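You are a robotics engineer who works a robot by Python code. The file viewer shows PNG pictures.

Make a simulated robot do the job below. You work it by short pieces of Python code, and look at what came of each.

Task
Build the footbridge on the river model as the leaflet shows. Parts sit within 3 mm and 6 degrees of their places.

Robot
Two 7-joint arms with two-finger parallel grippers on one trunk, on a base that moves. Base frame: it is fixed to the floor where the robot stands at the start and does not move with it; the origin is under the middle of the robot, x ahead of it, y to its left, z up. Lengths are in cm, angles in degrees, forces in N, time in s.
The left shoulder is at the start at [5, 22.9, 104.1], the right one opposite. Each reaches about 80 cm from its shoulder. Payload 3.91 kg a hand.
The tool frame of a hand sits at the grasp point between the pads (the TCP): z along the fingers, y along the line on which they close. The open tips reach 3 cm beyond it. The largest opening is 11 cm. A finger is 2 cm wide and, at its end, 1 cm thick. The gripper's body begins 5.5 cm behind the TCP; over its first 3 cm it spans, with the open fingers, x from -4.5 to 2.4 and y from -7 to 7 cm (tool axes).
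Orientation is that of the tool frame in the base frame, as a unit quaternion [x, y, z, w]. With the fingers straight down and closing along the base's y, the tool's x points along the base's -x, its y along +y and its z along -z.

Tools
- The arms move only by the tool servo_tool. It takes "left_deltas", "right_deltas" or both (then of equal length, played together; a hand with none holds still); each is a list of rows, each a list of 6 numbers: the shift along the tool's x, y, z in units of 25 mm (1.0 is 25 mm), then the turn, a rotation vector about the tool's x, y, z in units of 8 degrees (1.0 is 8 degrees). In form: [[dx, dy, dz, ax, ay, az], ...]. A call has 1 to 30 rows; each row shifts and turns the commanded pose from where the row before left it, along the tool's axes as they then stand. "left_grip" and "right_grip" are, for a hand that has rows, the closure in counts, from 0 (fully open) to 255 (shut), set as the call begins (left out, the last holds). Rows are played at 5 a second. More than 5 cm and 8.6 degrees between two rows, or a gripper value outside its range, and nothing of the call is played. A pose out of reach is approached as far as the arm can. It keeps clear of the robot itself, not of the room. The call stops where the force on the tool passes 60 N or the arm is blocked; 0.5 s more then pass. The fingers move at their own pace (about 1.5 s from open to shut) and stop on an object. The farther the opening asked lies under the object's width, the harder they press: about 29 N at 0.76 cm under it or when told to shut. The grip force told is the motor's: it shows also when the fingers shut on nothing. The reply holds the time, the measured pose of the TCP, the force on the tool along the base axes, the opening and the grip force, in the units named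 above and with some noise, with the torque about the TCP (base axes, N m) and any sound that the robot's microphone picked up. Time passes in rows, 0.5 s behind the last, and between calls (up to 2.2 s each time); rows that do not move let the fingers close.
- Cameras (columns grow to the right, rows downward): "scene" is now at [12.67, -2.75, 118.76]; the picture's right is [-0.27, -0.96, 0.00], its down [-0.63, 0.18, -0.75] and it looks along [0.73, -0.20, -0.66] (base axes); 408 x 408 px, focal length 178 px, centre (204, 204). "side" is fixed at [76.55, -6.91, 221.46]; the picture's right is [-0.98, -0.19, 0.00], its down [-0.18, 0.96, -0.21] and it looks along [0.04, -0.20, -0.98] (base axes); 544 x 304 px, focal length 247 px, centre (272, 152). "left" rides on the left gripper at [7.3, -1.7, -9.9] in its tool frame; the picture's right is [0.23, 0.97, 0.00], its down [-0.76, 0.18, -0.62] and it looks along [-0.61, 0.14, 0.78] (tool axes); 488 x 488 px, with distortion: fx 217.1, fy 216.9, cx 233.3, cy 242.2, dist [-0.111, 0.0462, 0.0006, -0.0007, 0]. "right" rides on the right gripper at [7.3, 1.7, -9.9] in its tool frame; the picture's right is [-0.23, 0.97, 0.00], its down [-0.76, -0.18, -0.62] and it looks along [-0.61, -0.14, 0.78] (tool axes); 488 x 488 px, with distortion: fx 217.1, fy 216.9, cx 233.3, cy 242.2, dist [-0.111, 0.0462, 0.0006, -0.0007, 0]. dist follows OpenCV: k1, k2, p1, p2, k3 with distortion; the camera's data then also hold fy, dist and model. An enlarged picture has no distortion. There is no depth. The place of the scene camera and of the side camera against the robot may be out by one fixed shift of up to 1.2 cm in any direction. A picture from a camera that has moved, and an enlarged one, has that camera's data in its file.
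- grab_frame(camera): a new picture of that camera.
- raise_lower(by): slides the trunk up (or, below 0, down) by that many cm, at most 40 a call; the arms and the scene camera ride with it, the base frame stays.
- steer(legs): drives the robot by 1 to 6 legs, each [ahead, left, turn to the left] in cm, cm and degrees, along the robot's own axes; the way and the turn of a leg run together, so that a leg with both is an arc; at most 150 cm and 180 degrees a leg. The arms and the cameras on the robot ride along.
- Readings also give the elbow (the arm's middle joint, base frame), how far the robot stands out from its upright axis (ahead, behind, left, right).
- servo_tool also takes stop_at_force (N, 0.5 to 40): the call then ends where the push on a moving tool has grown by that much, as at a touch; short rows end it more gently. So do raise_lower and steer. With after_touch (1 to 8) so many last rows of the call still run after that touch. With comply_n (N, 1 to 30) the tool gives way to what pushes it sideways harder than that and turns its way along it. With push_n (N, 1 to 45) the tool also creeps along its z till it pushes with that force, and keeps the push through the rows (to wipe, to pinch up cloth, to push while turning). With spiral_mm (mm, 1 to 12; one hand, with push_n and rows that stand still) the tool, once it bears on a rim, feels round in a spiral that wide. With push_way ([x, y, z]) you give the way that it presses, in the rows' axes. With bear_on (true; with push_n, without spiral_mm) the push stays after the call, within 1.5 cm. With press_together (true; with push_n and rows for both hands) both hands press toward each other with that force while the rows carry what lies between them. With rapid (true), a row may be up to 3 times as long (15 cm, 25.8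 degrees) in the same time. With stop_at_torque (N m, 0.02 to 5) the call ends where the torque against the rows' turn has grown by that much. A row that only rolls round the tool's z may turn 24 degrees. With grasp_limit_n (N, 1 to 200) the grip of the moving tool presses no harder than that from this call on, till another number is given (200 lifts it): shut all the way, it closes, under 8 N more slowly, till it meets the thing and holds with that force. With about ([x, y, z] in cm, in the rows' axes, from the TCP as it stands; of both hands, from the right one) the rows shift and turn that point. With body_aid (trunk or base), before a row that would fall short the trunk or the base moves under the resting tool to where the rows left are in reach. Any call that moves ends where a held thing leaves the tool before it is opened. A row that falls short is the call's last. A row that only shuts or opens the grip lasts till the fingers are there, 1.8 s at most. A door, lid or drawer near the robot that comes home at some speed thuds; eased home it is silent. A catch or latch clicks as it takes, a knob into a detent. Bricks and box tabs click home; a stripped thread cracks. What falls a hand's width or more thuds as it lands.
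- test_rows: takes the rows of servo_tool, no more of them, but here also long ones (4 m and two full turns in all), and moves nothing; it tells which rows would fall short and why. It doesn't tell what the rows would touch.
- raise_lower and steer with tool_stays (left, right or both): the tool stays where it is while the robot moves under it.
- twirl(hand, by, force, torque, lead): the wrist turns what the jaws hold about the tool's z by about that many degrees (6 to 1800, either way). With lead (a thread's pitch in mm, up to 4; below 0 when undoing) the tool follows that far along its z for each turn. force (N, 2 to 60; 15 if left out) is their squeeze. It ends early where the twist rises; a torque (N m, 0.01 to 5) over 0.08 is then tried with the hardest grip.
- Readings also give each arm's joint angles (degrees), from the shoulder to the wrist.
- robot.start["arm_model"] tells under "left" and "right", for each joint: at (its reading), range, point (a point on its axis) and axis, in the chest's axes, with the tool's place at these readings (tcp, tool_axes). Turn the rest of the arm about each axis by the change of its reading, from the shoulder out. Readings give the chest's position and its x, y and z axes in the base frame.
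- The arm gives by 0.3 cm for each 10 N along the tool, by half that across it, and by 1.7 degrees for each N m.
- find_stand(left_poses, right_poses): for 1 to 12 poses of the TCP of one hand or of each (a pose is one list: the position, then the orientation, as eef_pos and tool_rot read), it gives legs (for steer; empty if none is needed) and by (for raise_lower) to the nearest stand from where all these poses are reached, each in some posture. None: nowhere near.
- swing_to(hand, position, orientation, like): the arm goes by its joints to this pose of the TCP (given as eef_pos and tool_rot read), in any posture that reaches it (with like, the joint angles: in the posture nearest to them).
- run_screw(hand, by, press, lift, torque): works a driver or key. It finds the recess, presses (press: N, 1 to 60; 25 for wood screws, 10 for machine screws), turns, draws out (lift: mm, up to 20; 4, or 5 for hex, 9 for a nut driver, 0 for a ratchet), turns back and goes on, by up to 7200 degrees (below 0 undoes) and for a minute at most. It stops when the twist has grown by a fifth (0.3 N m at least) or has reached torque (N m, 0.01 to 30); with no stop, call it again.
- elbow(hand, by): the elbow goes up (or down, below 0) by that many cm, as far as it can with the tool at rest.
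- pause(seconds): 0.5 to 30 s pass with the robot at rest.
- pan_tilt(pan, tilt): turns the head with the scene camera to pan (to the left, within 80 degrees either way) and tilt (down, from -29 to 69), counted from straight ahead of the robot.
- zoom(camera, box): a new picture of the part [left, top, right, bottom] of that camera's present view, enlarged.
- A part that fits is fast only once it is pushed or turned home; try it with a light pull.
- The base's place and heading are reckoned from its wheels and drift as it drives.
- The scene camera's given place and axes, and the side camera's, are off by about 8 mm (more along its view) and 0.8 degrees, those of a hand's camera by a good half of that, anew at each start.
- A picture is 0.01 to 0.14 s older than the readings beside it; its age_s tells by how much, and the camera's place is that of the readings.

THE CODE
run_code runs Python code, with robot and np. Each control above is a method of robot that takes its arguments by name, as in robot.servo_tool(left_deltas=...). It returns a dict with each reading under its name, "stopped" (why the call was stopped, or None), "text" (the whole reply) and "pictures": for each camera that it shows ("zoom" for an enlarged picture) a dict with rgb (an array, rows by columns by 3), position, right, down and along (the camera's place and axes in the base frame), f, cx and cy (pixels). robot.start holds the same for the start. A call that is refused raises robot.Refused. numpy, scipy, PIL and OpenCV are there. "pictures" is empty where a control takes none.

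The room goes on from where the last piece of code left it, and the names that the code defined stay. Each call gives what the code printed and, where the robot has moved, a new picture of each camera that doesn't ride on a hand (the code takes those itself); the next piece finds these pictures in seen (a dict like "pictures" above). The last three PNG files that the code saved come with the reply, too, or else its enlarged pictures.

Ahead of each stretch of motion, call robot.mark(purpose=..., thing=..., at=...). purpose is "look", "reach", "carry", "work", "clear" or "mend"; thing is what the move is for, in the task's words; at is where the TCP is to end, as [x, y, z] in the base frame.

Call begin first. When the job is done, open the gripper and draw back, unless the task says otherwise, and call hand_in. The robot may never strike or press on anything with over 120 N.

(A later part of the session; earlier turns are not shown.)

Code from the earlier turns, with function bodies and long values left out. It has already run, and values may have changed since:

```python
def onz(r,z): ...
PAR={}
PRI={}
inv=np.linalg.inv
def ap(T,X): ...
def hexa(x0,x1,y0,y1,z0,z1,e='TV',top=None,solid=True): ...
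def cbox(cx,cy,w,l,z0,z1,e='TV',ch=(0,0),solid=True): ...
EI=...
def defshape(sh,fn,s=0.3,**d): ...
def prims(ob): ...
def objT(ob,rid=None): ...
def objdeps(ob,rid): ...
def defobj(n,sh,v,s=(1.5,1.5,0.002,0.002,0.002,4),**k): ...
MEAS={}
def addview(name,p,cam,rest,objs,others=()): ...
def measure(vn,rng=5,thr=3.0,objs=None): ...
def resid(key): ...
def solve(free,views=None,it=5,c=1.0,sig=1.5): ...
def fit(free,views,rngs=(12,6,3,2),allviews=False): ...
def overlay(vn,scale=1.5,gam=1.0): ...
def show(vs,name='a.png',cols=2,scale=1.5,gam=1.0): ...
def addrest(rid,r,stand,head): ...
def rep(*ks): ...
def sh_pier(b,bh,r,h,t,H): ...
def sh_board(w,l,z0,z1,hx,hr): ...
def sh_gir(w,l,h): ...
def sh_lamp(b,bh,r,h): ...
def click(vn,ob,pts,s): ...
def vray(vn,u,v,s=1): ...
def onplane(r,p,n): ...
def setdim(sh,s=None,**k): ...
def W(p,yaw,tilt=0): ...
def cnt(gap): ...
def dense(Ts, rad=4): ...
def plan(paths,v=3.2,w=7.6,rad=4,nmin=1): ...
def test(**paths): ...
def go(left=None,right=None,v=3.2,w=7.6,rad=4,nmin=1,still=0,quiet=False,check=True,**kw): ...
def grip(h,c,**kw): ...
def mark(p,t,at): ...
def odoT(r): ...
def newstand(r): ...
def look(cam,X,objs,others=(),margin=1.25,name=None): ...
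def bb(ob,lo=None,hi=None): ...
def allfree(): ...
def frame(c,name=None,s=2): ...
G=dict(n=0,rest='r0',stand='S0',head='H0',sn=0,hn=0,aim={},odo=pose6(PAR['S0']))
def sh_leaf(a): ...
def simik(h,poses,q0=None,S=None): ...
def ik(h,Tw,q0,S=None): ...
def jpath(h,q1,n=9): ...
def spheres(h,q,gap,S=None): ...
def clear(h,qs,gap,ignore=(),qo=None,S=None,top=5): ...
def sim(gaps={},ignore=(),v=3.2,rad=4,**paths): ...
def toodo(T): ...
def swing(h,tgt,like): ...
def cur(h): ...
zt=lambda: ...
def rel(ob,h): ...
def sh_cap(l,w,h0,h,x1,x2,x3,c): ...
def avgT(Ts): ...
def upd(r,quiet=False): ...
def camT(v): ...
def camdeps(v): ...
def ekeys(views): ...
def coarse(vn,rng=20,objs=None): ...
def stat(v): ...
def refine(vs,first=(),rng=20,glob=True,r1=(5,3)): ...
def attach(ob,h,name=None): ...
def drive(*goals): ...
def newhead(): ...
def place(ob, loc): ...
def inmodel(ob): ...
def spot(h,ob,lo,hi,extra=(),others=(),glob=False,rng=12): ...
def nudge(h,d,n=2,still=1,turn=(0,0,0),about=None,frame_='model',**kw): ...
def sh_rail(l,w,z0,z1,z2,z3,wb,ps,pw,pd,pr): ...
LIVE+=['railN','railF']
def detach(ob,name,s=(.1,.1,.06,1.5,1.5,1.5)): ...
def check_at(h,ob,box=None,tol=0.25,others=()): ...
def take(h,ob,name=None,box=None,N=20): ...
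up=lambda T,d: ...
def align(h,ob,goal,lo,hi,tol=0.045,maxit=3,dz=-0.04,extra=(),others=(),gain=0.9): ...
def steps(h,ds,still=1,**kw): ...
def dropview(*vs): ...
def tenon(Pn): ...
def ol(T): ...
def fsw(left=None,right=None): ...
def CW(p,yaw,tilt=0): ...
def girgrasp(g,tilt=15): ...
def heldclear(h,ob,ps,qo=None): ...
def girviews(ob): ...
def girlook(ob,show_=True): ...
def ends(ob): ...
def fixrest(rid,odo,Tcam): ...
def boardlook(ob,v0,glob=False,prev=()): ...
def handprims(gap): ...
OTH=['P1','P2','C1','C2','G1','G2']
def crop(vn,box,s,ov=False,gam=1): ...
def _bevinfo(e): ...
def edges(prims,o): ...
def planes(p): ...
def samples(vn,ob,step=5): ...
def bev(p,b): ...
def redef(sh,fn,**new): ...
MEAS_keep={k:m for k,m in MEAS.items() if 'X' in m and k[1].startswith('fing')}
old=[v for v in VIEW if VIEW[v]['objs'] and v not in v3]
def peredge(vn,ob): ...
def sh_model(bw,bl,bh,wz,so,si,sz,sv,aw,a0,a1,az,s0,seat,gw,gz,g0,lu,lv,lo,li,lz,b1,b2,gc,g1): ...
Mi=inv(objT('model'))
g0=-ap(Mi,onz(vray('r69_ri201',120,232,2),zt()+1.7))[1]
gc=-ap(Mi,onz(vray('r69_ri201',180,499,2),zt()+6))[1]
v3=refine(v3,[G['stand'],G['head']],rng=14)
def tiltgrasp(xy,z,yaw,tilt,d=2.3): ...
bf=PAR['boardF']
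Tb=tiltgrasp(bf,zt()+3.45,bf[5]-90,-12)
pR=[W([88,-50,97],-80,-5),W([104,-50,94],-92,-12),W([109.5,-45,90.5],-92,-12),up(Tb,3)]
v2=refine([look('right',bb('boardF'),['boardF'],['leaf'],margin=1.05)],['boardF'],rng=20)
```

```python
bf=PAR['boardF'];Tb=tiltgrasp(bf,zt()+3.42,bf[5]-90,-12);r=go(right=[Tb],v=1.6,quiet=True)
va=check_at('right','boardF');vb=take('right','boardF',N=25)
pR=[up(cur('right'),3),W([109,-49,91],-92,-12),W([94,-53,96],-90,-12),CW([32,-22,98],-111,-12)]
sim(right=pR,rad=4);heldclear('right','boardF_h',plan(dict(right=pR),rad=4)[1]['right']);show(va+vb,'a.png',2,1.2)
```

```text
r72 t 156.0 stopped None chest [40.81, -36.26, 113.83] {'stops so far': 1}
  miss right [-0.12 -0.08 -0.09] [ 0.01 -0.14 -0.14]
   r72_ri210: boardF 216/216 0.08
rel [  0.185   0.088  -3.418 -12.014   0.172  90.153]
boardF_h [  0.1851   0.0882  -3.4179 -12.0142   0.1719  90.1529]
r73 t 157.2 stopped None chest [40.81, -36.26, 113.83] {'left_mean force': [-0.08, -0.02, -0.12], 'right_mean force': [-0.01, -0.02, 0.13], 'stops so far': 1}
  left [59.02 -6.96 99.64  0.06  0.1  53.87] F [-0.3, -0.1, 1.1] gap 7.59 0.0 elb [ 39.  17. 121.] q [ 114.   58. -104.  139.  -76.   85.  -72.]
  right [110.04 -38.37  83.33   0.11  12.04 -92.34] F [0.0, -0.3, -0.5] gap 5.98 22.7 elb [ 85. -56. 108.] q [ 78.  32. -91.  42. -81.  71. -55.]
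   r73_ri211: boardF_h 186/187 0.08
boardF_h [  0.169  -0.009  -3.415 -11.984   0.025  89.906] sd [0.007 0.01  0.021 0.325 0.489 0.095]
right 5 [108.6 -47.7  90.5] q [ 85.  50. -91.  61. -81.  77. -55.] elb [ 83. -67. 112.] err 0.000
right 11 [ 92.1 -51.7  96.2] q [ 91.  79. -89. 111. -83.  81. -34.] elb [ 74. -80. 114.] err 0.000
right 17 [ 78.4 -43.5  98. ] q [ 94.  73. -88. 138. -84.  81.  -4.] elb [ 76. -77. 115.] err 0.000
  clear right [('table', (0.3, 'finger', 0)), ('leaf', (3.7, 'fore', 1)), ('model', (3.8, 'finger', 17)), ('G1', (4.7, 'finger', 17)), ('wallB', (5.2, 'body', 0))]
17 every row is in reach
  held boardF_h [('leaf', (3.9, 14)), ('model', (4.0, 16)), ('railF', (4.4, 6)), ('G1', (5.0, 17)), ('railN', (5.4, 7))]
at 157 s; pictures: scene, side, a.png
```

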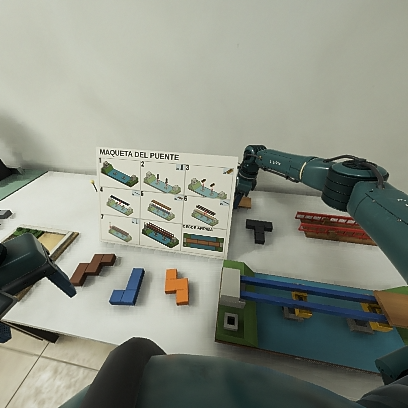

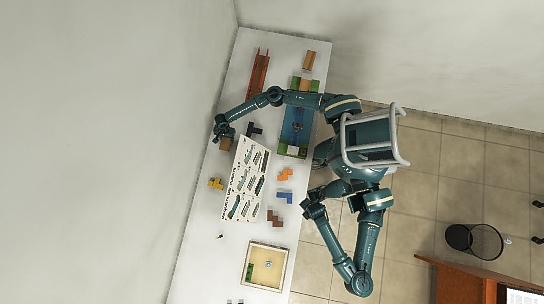

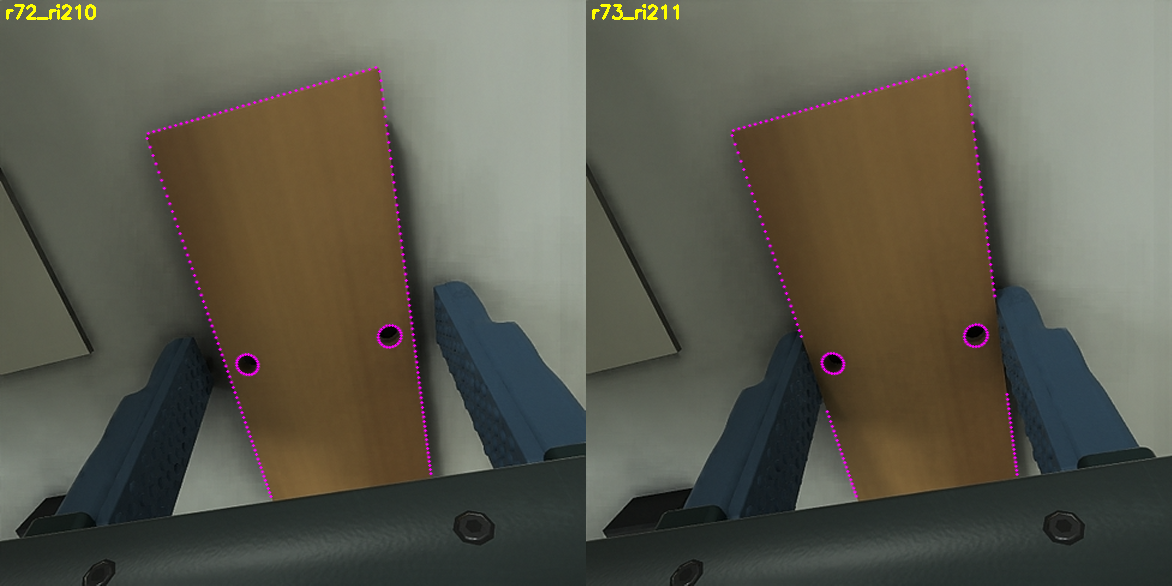

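```python
pR[-1]=CW([32,-20,98],-106,-12)
mark('carry','deck board',[70.8,-59.3,93.2]);r=go(right=pR,rad=4,quiet=True);r=drive((35.3,-48.7,14))
v3=[look('right',bb('model',(-8,-20,1),(8,10,11)),['model','D1','boardF_h'],OTH,margin=.8),look('scene',bb('model',(-8,-24,0),(8,-4,11)),['model','D1'],OTH+['boardF_h']),look('scene',bb('model',(-8,6,0),(8,24,11)),['model'],OTH+['boardF_h']),look('left',bb('model',(-8,15,1),(8,24,11)),['model'],OTH)]
v3=refine(v3,[G['stand'],G['head'],'boardF_h'],rng=22);rep(G['stand'],'D1','boardF_h');show(v3,'a.png',2,1.2)
```

```text
r74 t 161.2 stopped None chest [40.82, -36.26, 113.87] {'stops so far': 1}
  miss right [ 0.11 -0.    0.02] [0.16 0.03 0.01]
legs [[-8.6, -9.8, -10.3]]
r75 t 163.0 stopped None chest [36.32, -48.39, 113.78] {'stops so far': 1}
  left [ 59.24 -22.86  99.59   0.05   0.04  43.65] F [-0.5, 0.1, -0.1] gap 7.59 0.0 elb [ 45.   4. 121.] q [ 114.   58. -104.  139.  -76.   85.  -72.]
  right [ 71.54 -60.36  97.95   0.08  12.22 -91.89] F [0.1, -0.4, -1.1] gap 5.98 23.4 elb [ 67. -93. 115.] q [ 95.  69. -89. 137. -83.  80.  -6.]
stand [ 35.5035 -48.8136 113.775    0.       0.      14.2077]
   r75_ri212: model 9/9 0.37, boardF_h 187/187 0.11
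   r75_sc213: model 150/169 0.11, D1 115/129 0.16
   r75_sc214: model 311/338 0.10
   r75_le215: model 373/400 0.21
S7 [ 35.409 -48.746 113.843   0.006   0.003  14.034] sd [0.082 0.086 0.078 0.044 0.047 0.094]
D1 [  0.024 -13.411   9.744   0.057  -0.067   0.148] sd [0.009 0.013 0.019 0.114 0.207 0.056]
boardF_h [  0.167  -0.008  -3.418 -11.972   0.059  89.915] sd [0.016 0.012 0.03  0.236 0.375 0.076]
at 163 s; pictures: scene, side, a.png
```

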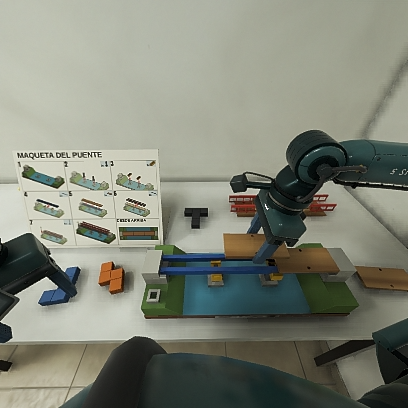

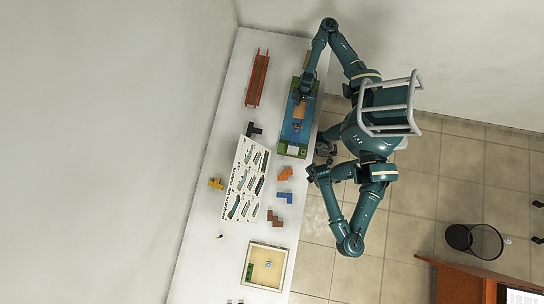

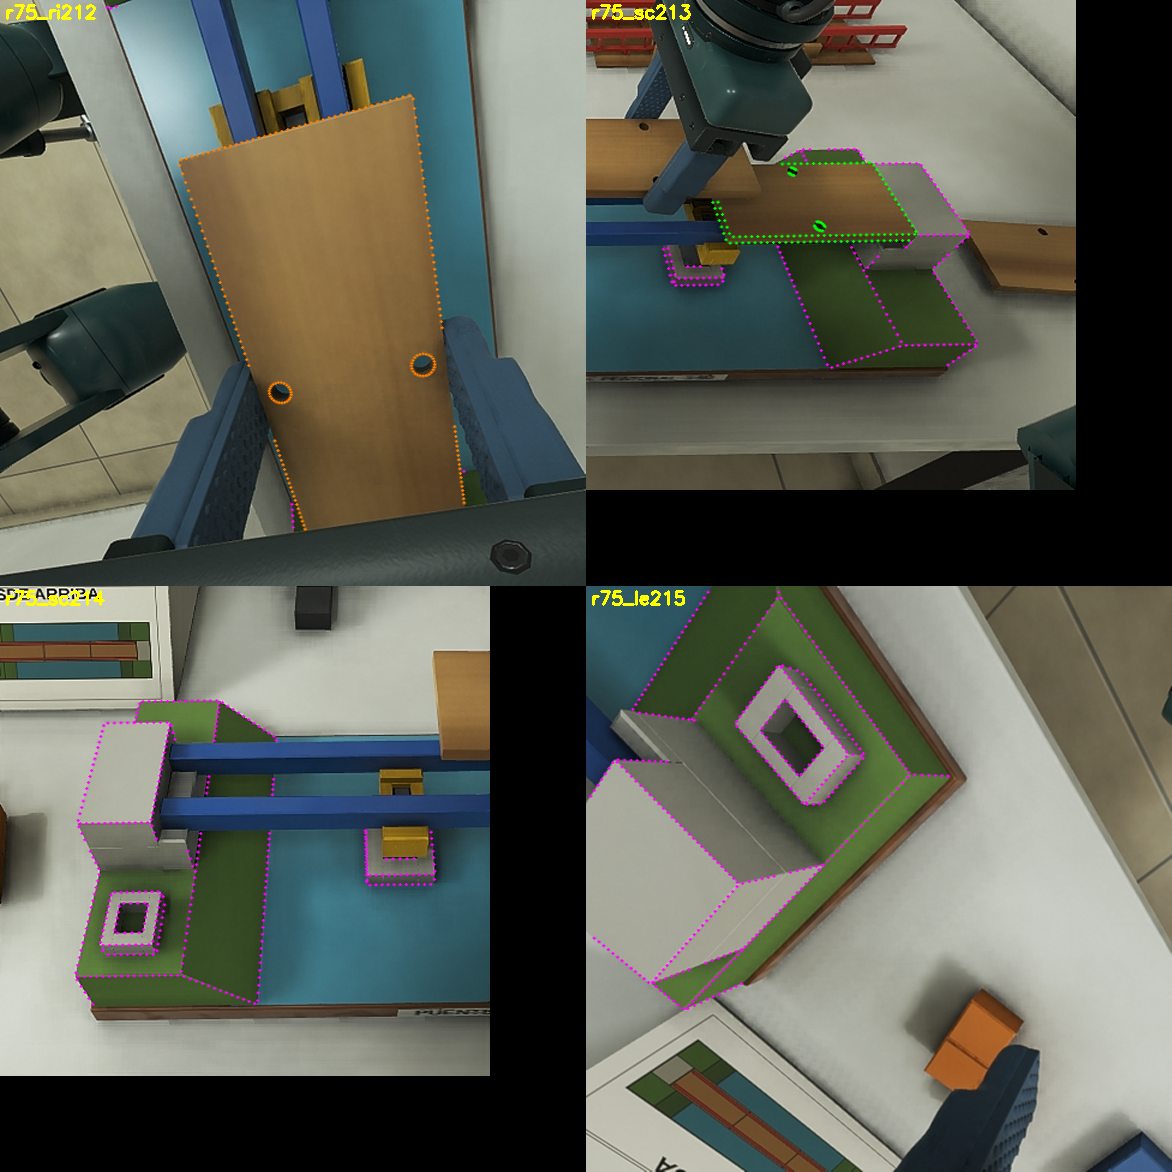

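```python
import inspect
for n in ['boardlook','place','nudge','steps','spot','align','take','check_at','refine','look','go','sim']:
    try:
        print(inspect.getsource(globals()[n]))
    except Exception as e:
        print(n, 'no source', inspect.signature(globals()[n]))
print(cur('right'))
print(inmodel('boardF_h'))
print(LIVE)
print([k for k in PAR])
```

```text
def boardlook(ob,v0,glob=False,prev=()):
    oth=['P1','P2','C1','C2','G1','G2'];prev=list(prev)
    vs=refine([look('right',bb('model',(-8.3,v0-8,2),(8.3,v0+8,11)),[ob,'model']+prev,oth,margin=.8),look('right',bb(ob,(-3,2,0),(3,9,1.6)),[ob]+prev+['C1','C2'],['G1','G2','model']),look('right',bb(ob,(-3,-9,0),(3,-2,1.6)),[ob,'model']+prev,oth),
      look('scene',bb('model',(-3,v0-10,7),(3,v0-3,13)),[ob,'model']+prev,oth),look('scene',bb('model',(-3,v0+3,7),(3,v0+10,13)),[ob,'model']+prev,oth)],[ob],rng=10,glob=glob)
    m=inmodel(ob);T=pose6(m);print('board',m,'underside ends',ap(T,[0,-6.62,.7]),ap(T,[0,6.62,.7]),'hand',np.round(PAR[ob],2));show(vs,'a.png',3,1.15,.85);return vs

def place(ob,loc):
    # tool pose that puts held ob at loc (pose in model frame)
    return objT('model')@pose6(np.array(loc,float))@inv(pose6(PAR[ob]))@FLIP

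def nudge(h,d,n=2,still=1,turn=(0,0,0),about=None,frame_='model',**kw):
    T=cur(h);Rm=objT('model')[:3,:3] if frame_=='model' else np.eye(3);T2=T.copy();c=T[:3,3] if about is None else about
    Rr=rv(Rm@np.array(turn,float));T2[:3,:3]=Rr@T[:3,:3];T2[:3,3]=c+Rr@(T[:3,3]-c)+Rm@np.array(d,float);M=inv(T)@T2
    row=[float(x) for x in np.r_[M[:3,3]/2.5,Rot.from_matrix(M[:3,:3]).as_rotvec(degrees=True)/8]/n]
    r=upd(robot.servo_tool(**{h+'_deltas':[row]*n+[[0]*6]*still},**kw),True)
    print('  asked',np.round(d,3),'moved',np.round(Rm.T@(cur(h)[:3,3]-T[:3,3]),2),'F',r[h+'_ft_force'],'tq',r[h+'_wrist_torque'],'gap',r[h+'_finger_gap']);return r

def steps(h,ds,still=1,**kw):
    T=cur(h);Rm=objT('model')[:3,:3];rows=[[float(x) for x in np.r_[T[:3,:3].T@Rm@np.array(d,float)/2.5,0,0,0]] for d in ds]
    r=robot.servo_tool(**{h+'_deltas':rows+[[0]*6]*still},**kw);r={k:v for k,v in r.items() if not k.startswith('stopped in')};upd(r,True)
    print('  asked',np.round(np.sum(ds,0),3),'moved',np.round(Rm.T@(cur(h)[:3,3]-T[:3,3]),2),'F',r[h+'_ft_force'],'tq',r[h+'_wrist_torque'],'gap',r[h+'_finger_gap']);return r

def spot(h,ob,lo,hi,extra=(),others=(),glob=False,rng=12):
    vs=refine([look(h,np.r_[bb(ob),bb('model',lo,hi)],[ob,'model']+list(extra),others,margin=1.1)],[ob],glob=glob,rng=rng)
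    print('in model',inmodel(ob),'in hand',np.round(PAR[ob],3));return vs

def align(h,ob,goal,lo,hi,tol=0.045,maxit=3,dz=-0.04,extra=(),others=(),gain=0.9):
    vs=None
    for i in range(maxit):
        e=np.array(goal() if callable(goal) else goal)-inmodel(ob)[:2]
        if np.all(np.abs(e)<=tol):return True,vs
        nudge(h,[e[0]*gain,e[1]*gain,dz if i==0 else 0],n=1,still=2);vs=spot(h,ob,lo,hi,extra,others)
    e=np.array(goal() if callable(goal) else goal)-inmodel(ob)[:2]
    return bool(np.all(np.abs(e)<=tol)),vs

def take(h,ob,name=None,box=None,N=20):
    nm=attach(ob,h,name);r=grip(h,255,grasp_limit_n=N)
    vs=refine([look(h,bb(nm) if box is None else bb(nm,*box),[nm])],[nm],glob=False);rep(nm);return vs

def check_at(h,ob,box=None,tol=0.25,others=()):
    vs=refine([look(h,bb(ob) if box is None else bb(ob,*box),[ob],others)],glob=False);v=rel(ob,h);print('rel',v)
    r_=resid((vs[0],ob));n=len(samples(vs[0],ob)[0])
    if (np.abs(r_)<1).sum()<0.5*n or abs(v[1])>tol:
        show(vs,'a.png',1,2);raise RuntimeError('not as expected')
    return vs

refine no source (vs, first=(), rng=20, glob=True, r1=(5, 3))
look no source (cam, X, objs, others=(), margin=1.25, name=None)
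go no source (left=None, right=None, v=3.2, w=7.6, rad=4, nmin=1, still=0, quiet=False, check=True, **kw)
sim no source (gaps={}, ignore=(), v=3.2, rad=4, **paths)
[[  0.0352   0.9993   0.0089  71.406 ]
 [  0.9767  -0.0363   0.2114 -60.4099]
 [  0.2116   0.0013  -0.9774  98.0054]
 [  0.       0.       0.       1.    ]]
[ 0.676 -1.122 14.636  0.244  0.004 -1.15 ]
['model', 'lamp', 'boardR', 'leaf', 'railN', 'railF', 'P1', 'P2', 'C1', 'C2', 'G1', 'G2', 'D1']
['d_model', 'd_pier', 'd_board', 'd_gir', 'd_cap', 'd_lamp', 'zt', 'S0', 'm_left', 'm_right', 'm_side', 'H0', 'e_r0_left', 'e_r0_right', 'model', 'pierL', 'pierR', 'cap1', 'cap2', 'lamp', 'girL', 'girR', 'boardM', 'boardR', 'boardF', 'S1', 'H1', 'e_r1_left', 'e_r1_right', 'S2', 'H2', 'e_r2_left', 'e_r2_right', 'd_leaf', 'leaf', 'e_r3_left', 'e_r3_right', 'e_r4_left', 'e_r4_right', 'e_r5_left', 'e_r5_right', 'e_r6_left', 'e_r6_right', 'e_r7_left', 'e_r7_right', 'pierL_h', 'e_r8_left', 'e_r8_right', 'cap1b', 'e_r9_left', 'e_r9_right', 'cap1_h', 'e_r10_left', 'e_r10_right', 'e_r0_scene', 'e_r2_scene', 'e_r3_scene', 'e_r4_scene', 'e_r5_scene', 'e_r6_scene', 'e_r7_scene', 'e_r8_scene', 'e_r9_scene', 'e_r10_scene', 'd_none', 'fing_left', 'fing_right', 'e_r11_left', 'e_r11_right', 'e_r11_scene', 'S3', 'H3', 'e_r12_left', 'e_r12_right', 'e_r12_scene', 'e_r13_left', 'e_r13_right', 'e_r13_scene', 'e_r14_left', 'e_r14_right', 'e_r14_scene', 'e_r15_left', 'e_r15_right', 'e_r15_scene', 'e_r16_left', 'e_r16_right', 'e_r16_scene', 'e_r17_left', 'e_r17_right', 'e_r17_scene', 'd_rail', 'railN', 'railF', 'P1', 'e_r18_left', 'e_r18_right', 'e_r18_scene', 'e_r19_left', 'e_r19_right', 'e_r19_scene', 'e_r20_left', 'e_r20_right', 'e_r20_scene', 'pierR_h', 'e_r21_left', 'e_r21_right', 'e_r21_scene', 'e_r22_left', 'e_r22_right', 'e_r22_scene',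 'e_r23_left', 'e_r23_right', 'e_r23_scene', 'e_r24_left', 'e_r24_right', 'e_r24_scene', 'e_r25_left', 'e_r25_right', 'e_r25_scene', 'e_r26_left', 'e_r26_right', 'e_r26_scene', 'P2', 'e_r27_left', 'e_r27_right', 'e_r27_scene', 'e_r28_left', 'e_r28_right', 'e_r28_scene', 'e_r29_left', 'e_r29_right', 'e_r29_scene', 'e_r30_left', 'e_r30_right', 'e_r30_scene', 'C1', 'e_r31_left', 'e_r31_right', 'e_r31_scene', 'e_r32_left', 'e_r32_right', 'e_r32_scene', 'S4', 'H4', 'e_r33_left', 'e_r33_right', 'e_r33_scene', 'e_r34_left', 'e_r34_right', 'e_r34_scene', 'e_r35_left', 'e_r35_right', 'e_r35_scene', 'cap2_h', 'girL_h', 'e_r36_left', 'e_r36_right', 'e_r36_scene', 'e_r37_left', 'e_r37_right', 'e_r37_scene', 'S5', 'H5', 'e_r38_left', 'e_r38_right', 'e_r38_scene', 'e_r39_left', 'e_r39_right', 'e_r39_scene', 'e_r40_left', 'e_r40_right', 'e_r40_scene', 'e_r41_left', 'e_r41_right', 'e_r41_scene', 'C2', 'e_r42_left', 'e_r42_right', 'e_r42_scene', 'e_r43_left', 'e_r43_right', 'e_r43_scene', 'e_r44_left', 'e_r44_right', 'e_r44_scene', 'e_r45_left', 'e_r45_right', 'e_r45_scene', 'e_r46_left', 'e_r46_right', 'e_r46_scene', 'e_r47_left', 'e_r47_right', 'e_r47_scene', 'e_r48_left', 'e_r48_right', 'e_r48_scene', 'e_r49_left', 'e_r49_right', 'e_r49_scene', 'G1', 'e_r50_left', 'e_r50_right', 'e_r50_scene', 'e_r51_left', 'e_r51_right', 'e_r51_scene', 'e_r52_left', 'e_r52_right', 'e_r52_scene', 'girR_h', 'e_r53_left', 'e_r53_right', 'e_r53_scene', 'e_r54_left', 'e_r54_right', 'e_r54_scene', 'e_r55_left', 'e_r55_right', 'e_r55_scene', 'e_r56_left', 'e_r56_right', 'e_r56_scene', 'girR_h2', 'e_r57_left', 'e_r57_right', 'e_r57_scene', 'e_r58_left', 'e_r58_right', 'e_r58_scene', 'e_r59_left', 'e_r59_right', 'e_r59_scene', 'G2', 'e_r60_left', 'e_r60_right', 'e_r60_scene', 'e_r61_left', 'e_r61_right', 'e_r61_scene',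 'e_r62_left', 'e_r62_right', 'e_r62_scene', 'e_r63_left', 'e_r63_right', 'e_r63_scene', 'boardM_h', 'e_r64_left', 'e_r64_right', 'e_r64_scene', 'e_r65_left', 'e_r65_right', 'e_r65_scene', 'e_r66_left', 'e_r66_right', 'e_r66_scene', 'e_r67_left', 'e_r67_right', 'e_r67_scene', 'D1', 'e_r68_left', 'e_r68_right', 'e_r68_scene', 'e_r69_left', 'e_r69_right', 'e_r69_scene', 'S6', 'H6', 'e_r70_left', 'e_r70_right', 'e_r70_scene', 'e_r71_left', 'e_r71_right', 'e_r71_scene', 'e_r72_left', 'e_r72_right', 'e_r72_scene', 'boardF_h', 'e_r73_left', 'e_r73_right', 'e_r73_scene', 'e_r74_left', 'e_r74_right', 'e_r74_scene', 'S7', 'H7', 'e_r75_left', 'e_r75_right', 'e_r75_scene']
at 163 s; pictures: none, as the robot has not moved
```

```python
vs=boardlook('boardF_h',0,glob=False,prev=['D1'])
print(inmodel('D1'))
T=place('boardF_h',[0.01,0.1,11.6,0,0,0]);print(T)
sim(right=[T],gaps={'right':6})
```

```text
r75_ri216: boardF_h 200/202 0.10
   r75_ri217: boardF_h 164/165 0.10, C1 49/51 0.22
   r75_ri218: boardF_h 111/117 0.09, model 15/16 0.19
   r75_sc219: boardF_h 75/76 0.21, model 117/123 0.11, D1 134/153 0.16
   r75_sc220: boardF_h 103/103 0.11, model 89/89 0.19
board [ 0.634 -1.113 14.651  0.2    0.001 -1.066] underside ends [ 0.5108 -7.7343 15.3279] [ 0.7571  5.5034 15.3741] hand [  0.16  -0.01  -3.42 -12.01   0.05  89.93]
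[  0.024 -13.411   9.744   0.057  -0.067   0.148]
[[  0.0159   0.9999   0.0046  70.7718]
 [  0.978   -0.0165   0.208  -59.1661]
 [  0.2081   0.0012  -0.9781  94.9695]
 [  0.       0.       0.       1.    ]]
right 1 [ 71.2 -60.1  97.3] q [ 95.  68. -90. 137. -85.  79.  -5.] elb [ 66. -94. 115.] err 0.001
right 2 [ 70.9 -59.5  95.7] q [ 93.  67. -92. 138. -88.  78.  -4.] elb [ 66. -93. 114.] err 0.000
right 3 [ 70.8 -59.2  95. ] q [ 92.  66. -92. 138. -90.  77.  -3.] elb [ 67. -93. 114.] err 0.001
  clear right [('G2', (1.8, 'finger', 3)), ('G1', (1.9, 'finger', 3)), ('C2', (4.3, 'finger', 2)), ('C1', (4.8, 'finger', 3)), ('P2', (5.1, 'finger', 2))]
3 every row is in reach
at 163 s; pictures: scene, side, a.png
```

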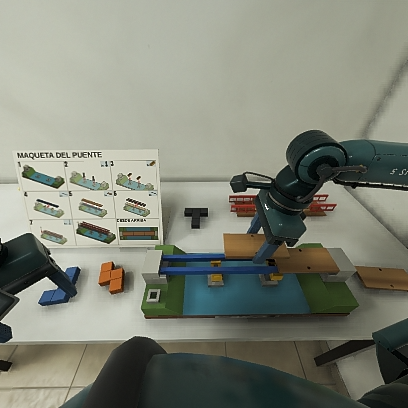

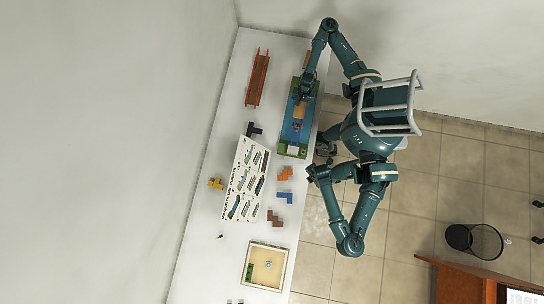

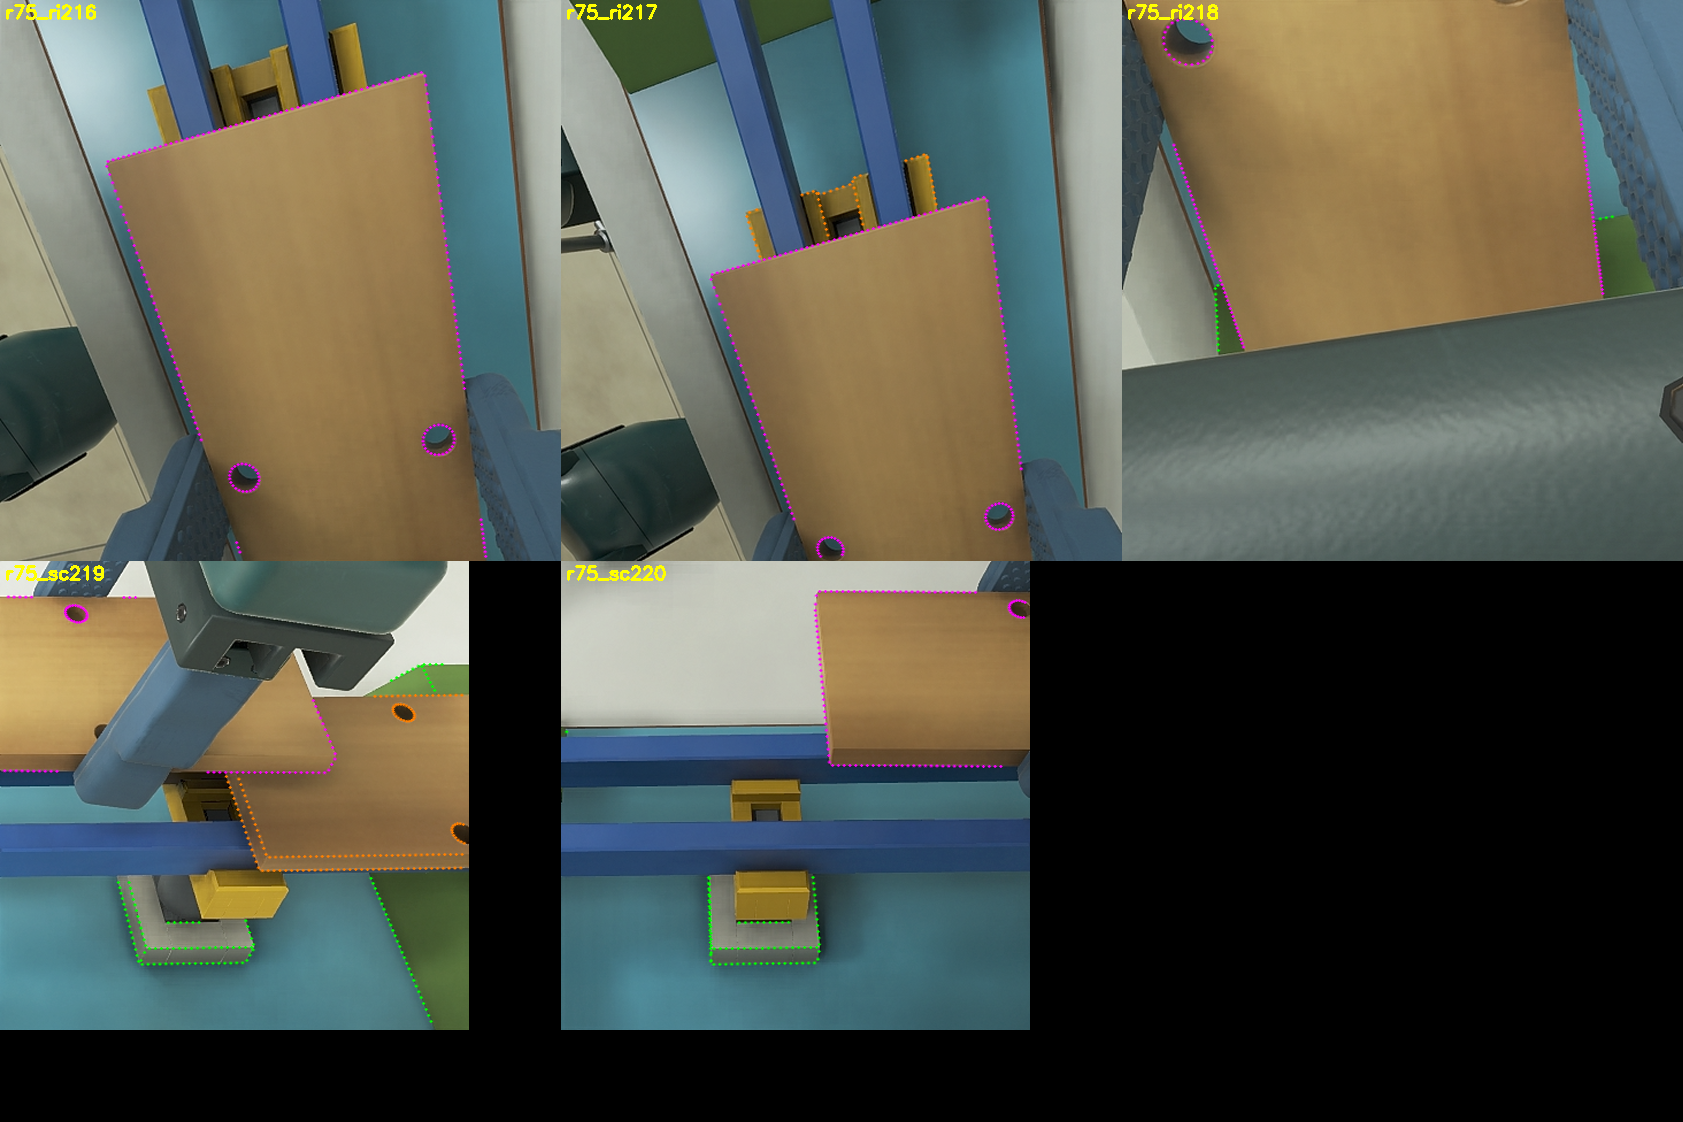

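```python
mark('carry','deck board',place('boardF_h',[0.0,-0.07,9.74,0,0,0]))
go(right=[place('boardF_h',[0.02,0.02,10.95,0,0,0.05])],v=1.6,still=1)
vs=boardlook('boardF_h',0,glob=False,prev=['D1'])
```

```text
r76 t 165.1 stopped None chest [36.32, -48.4, 113.78] {'stops so far': 1}
  left [ 59.23 -22.88  99.64   0.05   0.05  43.48] F [0.3, 0.1, 0.2] gap 7.59 0.0 elb [ 45.   4. 121.] q [ 114.   58. -104.  139.  -76.   85.  -72.]
  right [ 70.72 -59.08  94.27  -0.07  12.16 -90.82] F [0.4, -0.3, -1.1] gap 5.98 22.4 elb [ 68. -92. 114.] q [ 90.  66. -93. 138. -91.  76.  -4.]
  miss right [-0.06  0.16 -0.05] [0.15 0.14 0.08]
   r76_ri221: boardF_h 211/211 0.08
   r76_ri222: boardF_h 165/165 0.08, C1 40/42 0.22
   r76_ri223: boardF_h 109/117 0.07
   r76_sc224: boardF_h 59/71 0.20, model 104/105 0.11, D1 65/88 0.23
   r76_sc225: boardF_h 134/139 0.16, model 89/89 0.16
board [-0.044  0.212 10.916  0.101  0.252  0.162] underside ends [-0.0222 -6.4092 11.6043] [-0.0596  6.8307 11.6277] hand [  0.16  -0.01  -3.42 -12.04   0.16  89.92]
at 165 s; pictures: scene, side, a.png
```

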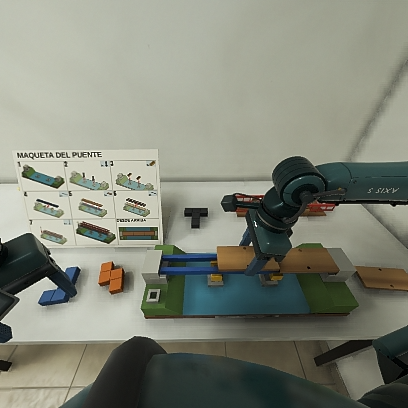

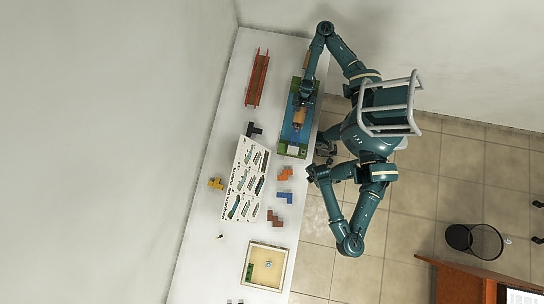

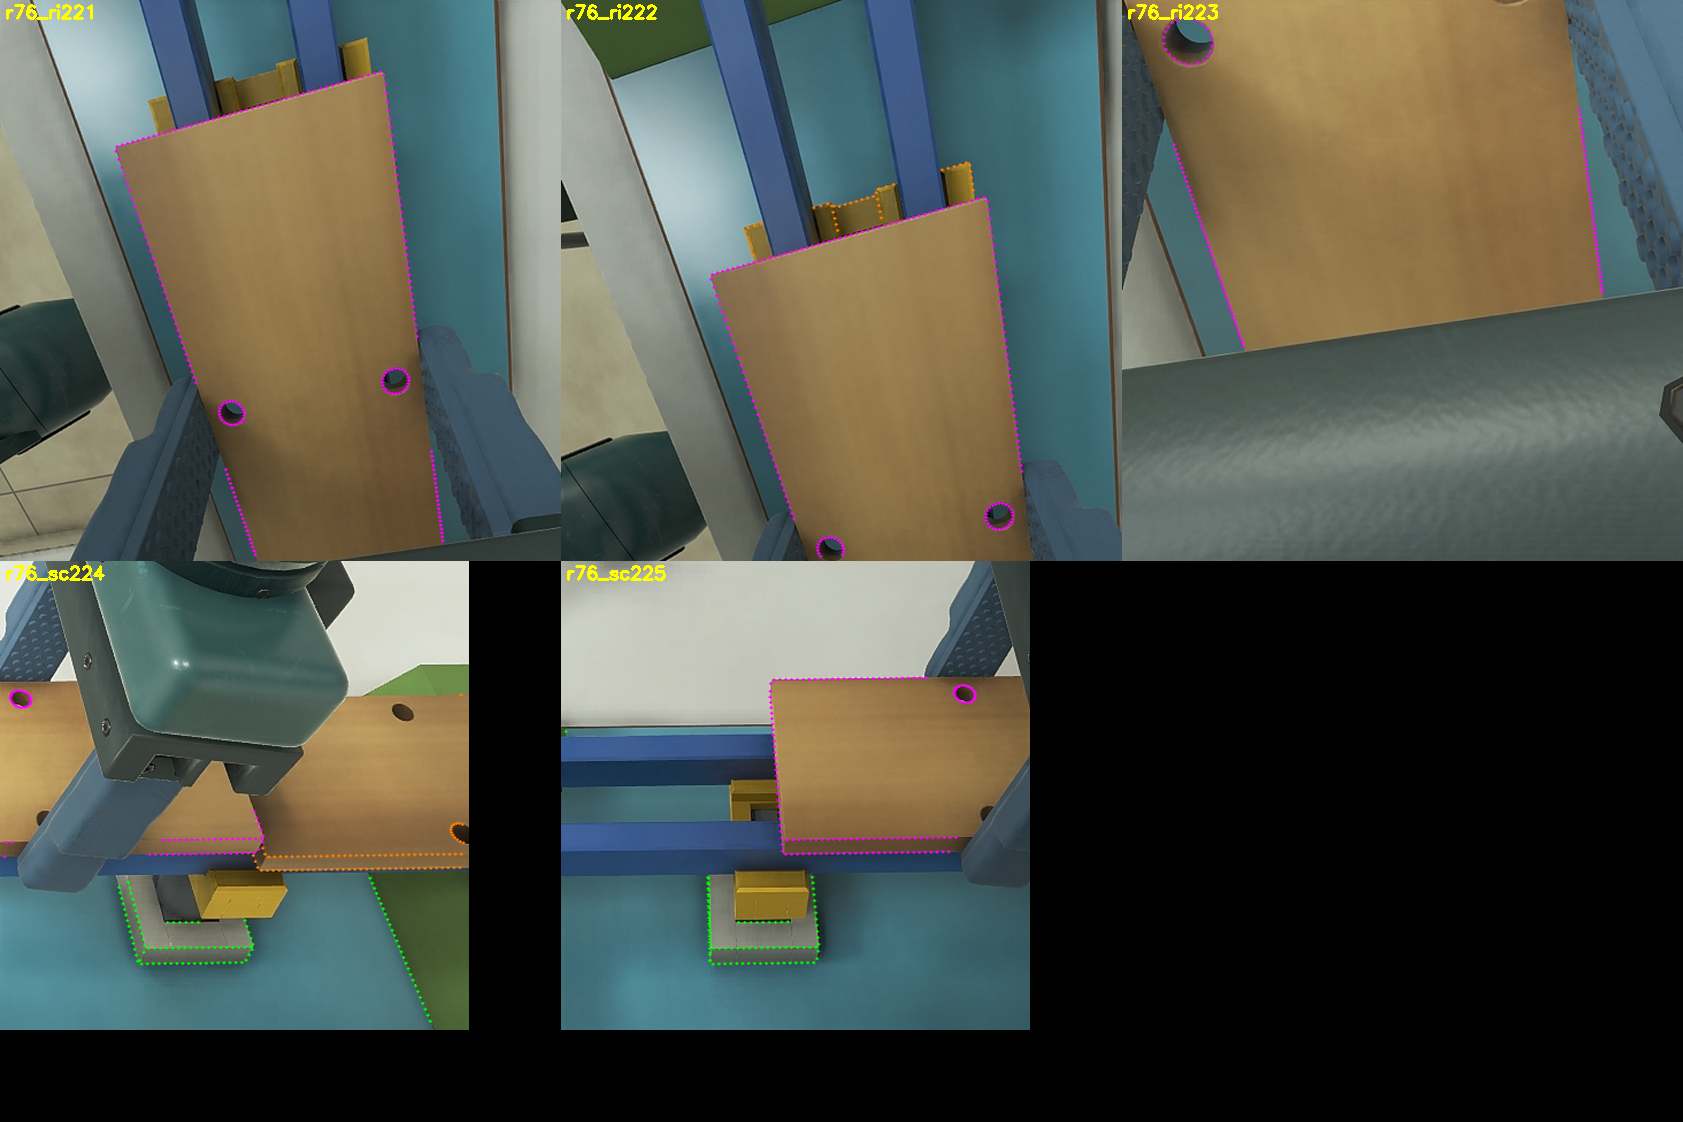

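```python
steps('right',[[0.02,-0.05,-0.2],[0.02,-0.05,-0.2],[0.0,-0.05,-0.2],[0,-0.05,-0.2]],still=1,stop_at_force=4)
vs=boardlook('boardF_h',0,glob=False,prev=['D1'])
```

```text
r77 t 166.3 stopped None chest [36.31, -48.4, 113.78] {'stops so far': 1}
  asked [ 0.04 -0.2  -0.8 ] moved [ 0.06 -0.18 -0.77] F [0.1, 0.3, -0.1] tq [0.01, 0.02, -0.03] gap 5.98
   r77_ri226: boardF_h 200/201 0.11
   r77_ri227: boardF_h 165/165 0.08, C1 58/60 0.30
   r77_ri228: boardF_h 109/117 0.09
   r77_sc229: boardF_h 55/72 0.21, model 101/102 0.13, D1 55/84 0.12
   r77_sc230: boardF_h 131/134 0.17, model 89/89 0.16
board [ 0.051 -0.035 10.127  0.111  0.254  0.142] underside ends [ 0.0705 -6.6563 10.8142] [ 0.0377  6.5836 10.8398] hand [  0.17  -0.01  -3.42 -12.06   0.12  89.93]
at 166 s; pictures: scene, side, a.png
```

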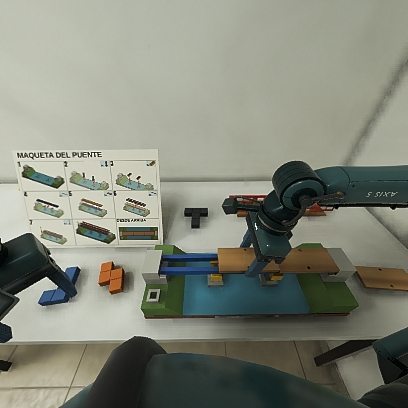

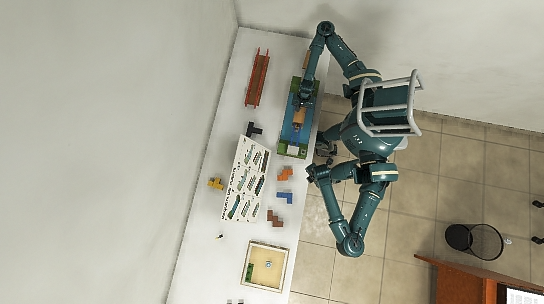

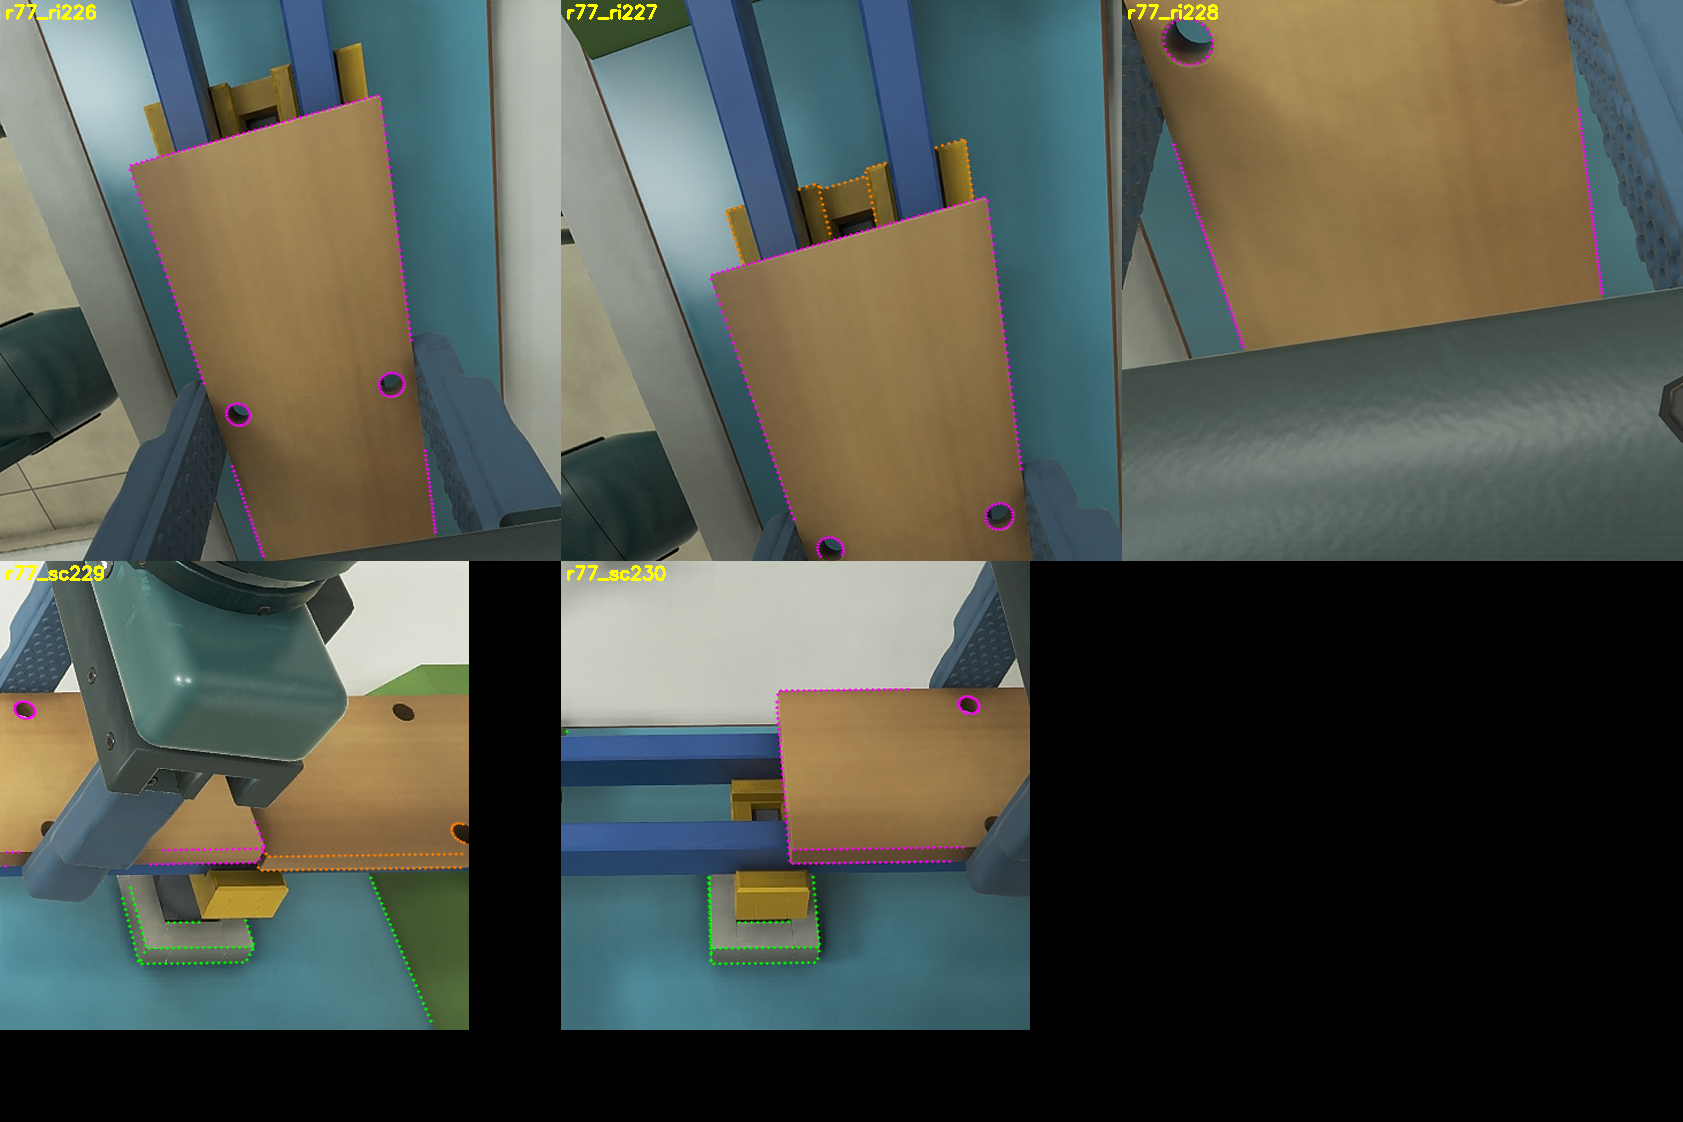

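```python
steps('right',[[-0.02,-0.02,-0.12],[-0.02,-0.015,-0.12],[0.0,0,-0.12],[0,0,-0.1],[0,0,-0.08]],still=1,stop_at_force=4)
vs=boardlook('boardF_h',0,glob=False,prev=['D1'])
```

```text
r78 t 167.9 stopped stopped in row 5 (right hand): the force on the tool changed by as much as was asked; the commanded pose now lies on the row's line, as far along as the tool got chest [36.31, -48.4, 113.77] {'stops so far': 1}
  asked [-0.04  -0.035 -0.54 ] moved [-0.11 -0.01 -0.4 ] F [0.5, 0.6, 1.1] tq [0.01, -0.01, 0.0] gap 5.98
   r78_ri231: boardF_h 197/197 0.08
   r78_ri232: boardF_h 164/164 0.07, C1 67/68 0.25
   r78_ri233: boardF_h 111/117 0.07
   r78_sc234: boardF_h 42/58 0.17, model 99/99 0.11, D1 53/82 0.11
   r78_sc235: boardF_h 118/121 0.15, model 89/89 0.15
board [ 0.008 -0.141  9.73  -0.006  0.158  0.166] underside ends [ 0.0291 -6.7609 10.4307] [-0.0093  6.4791 10.4293] hand [  0.17  -0.01  -3.41 -12.19   0.13  89.92]
at 168 s; pictures: scene, side, a.png
```

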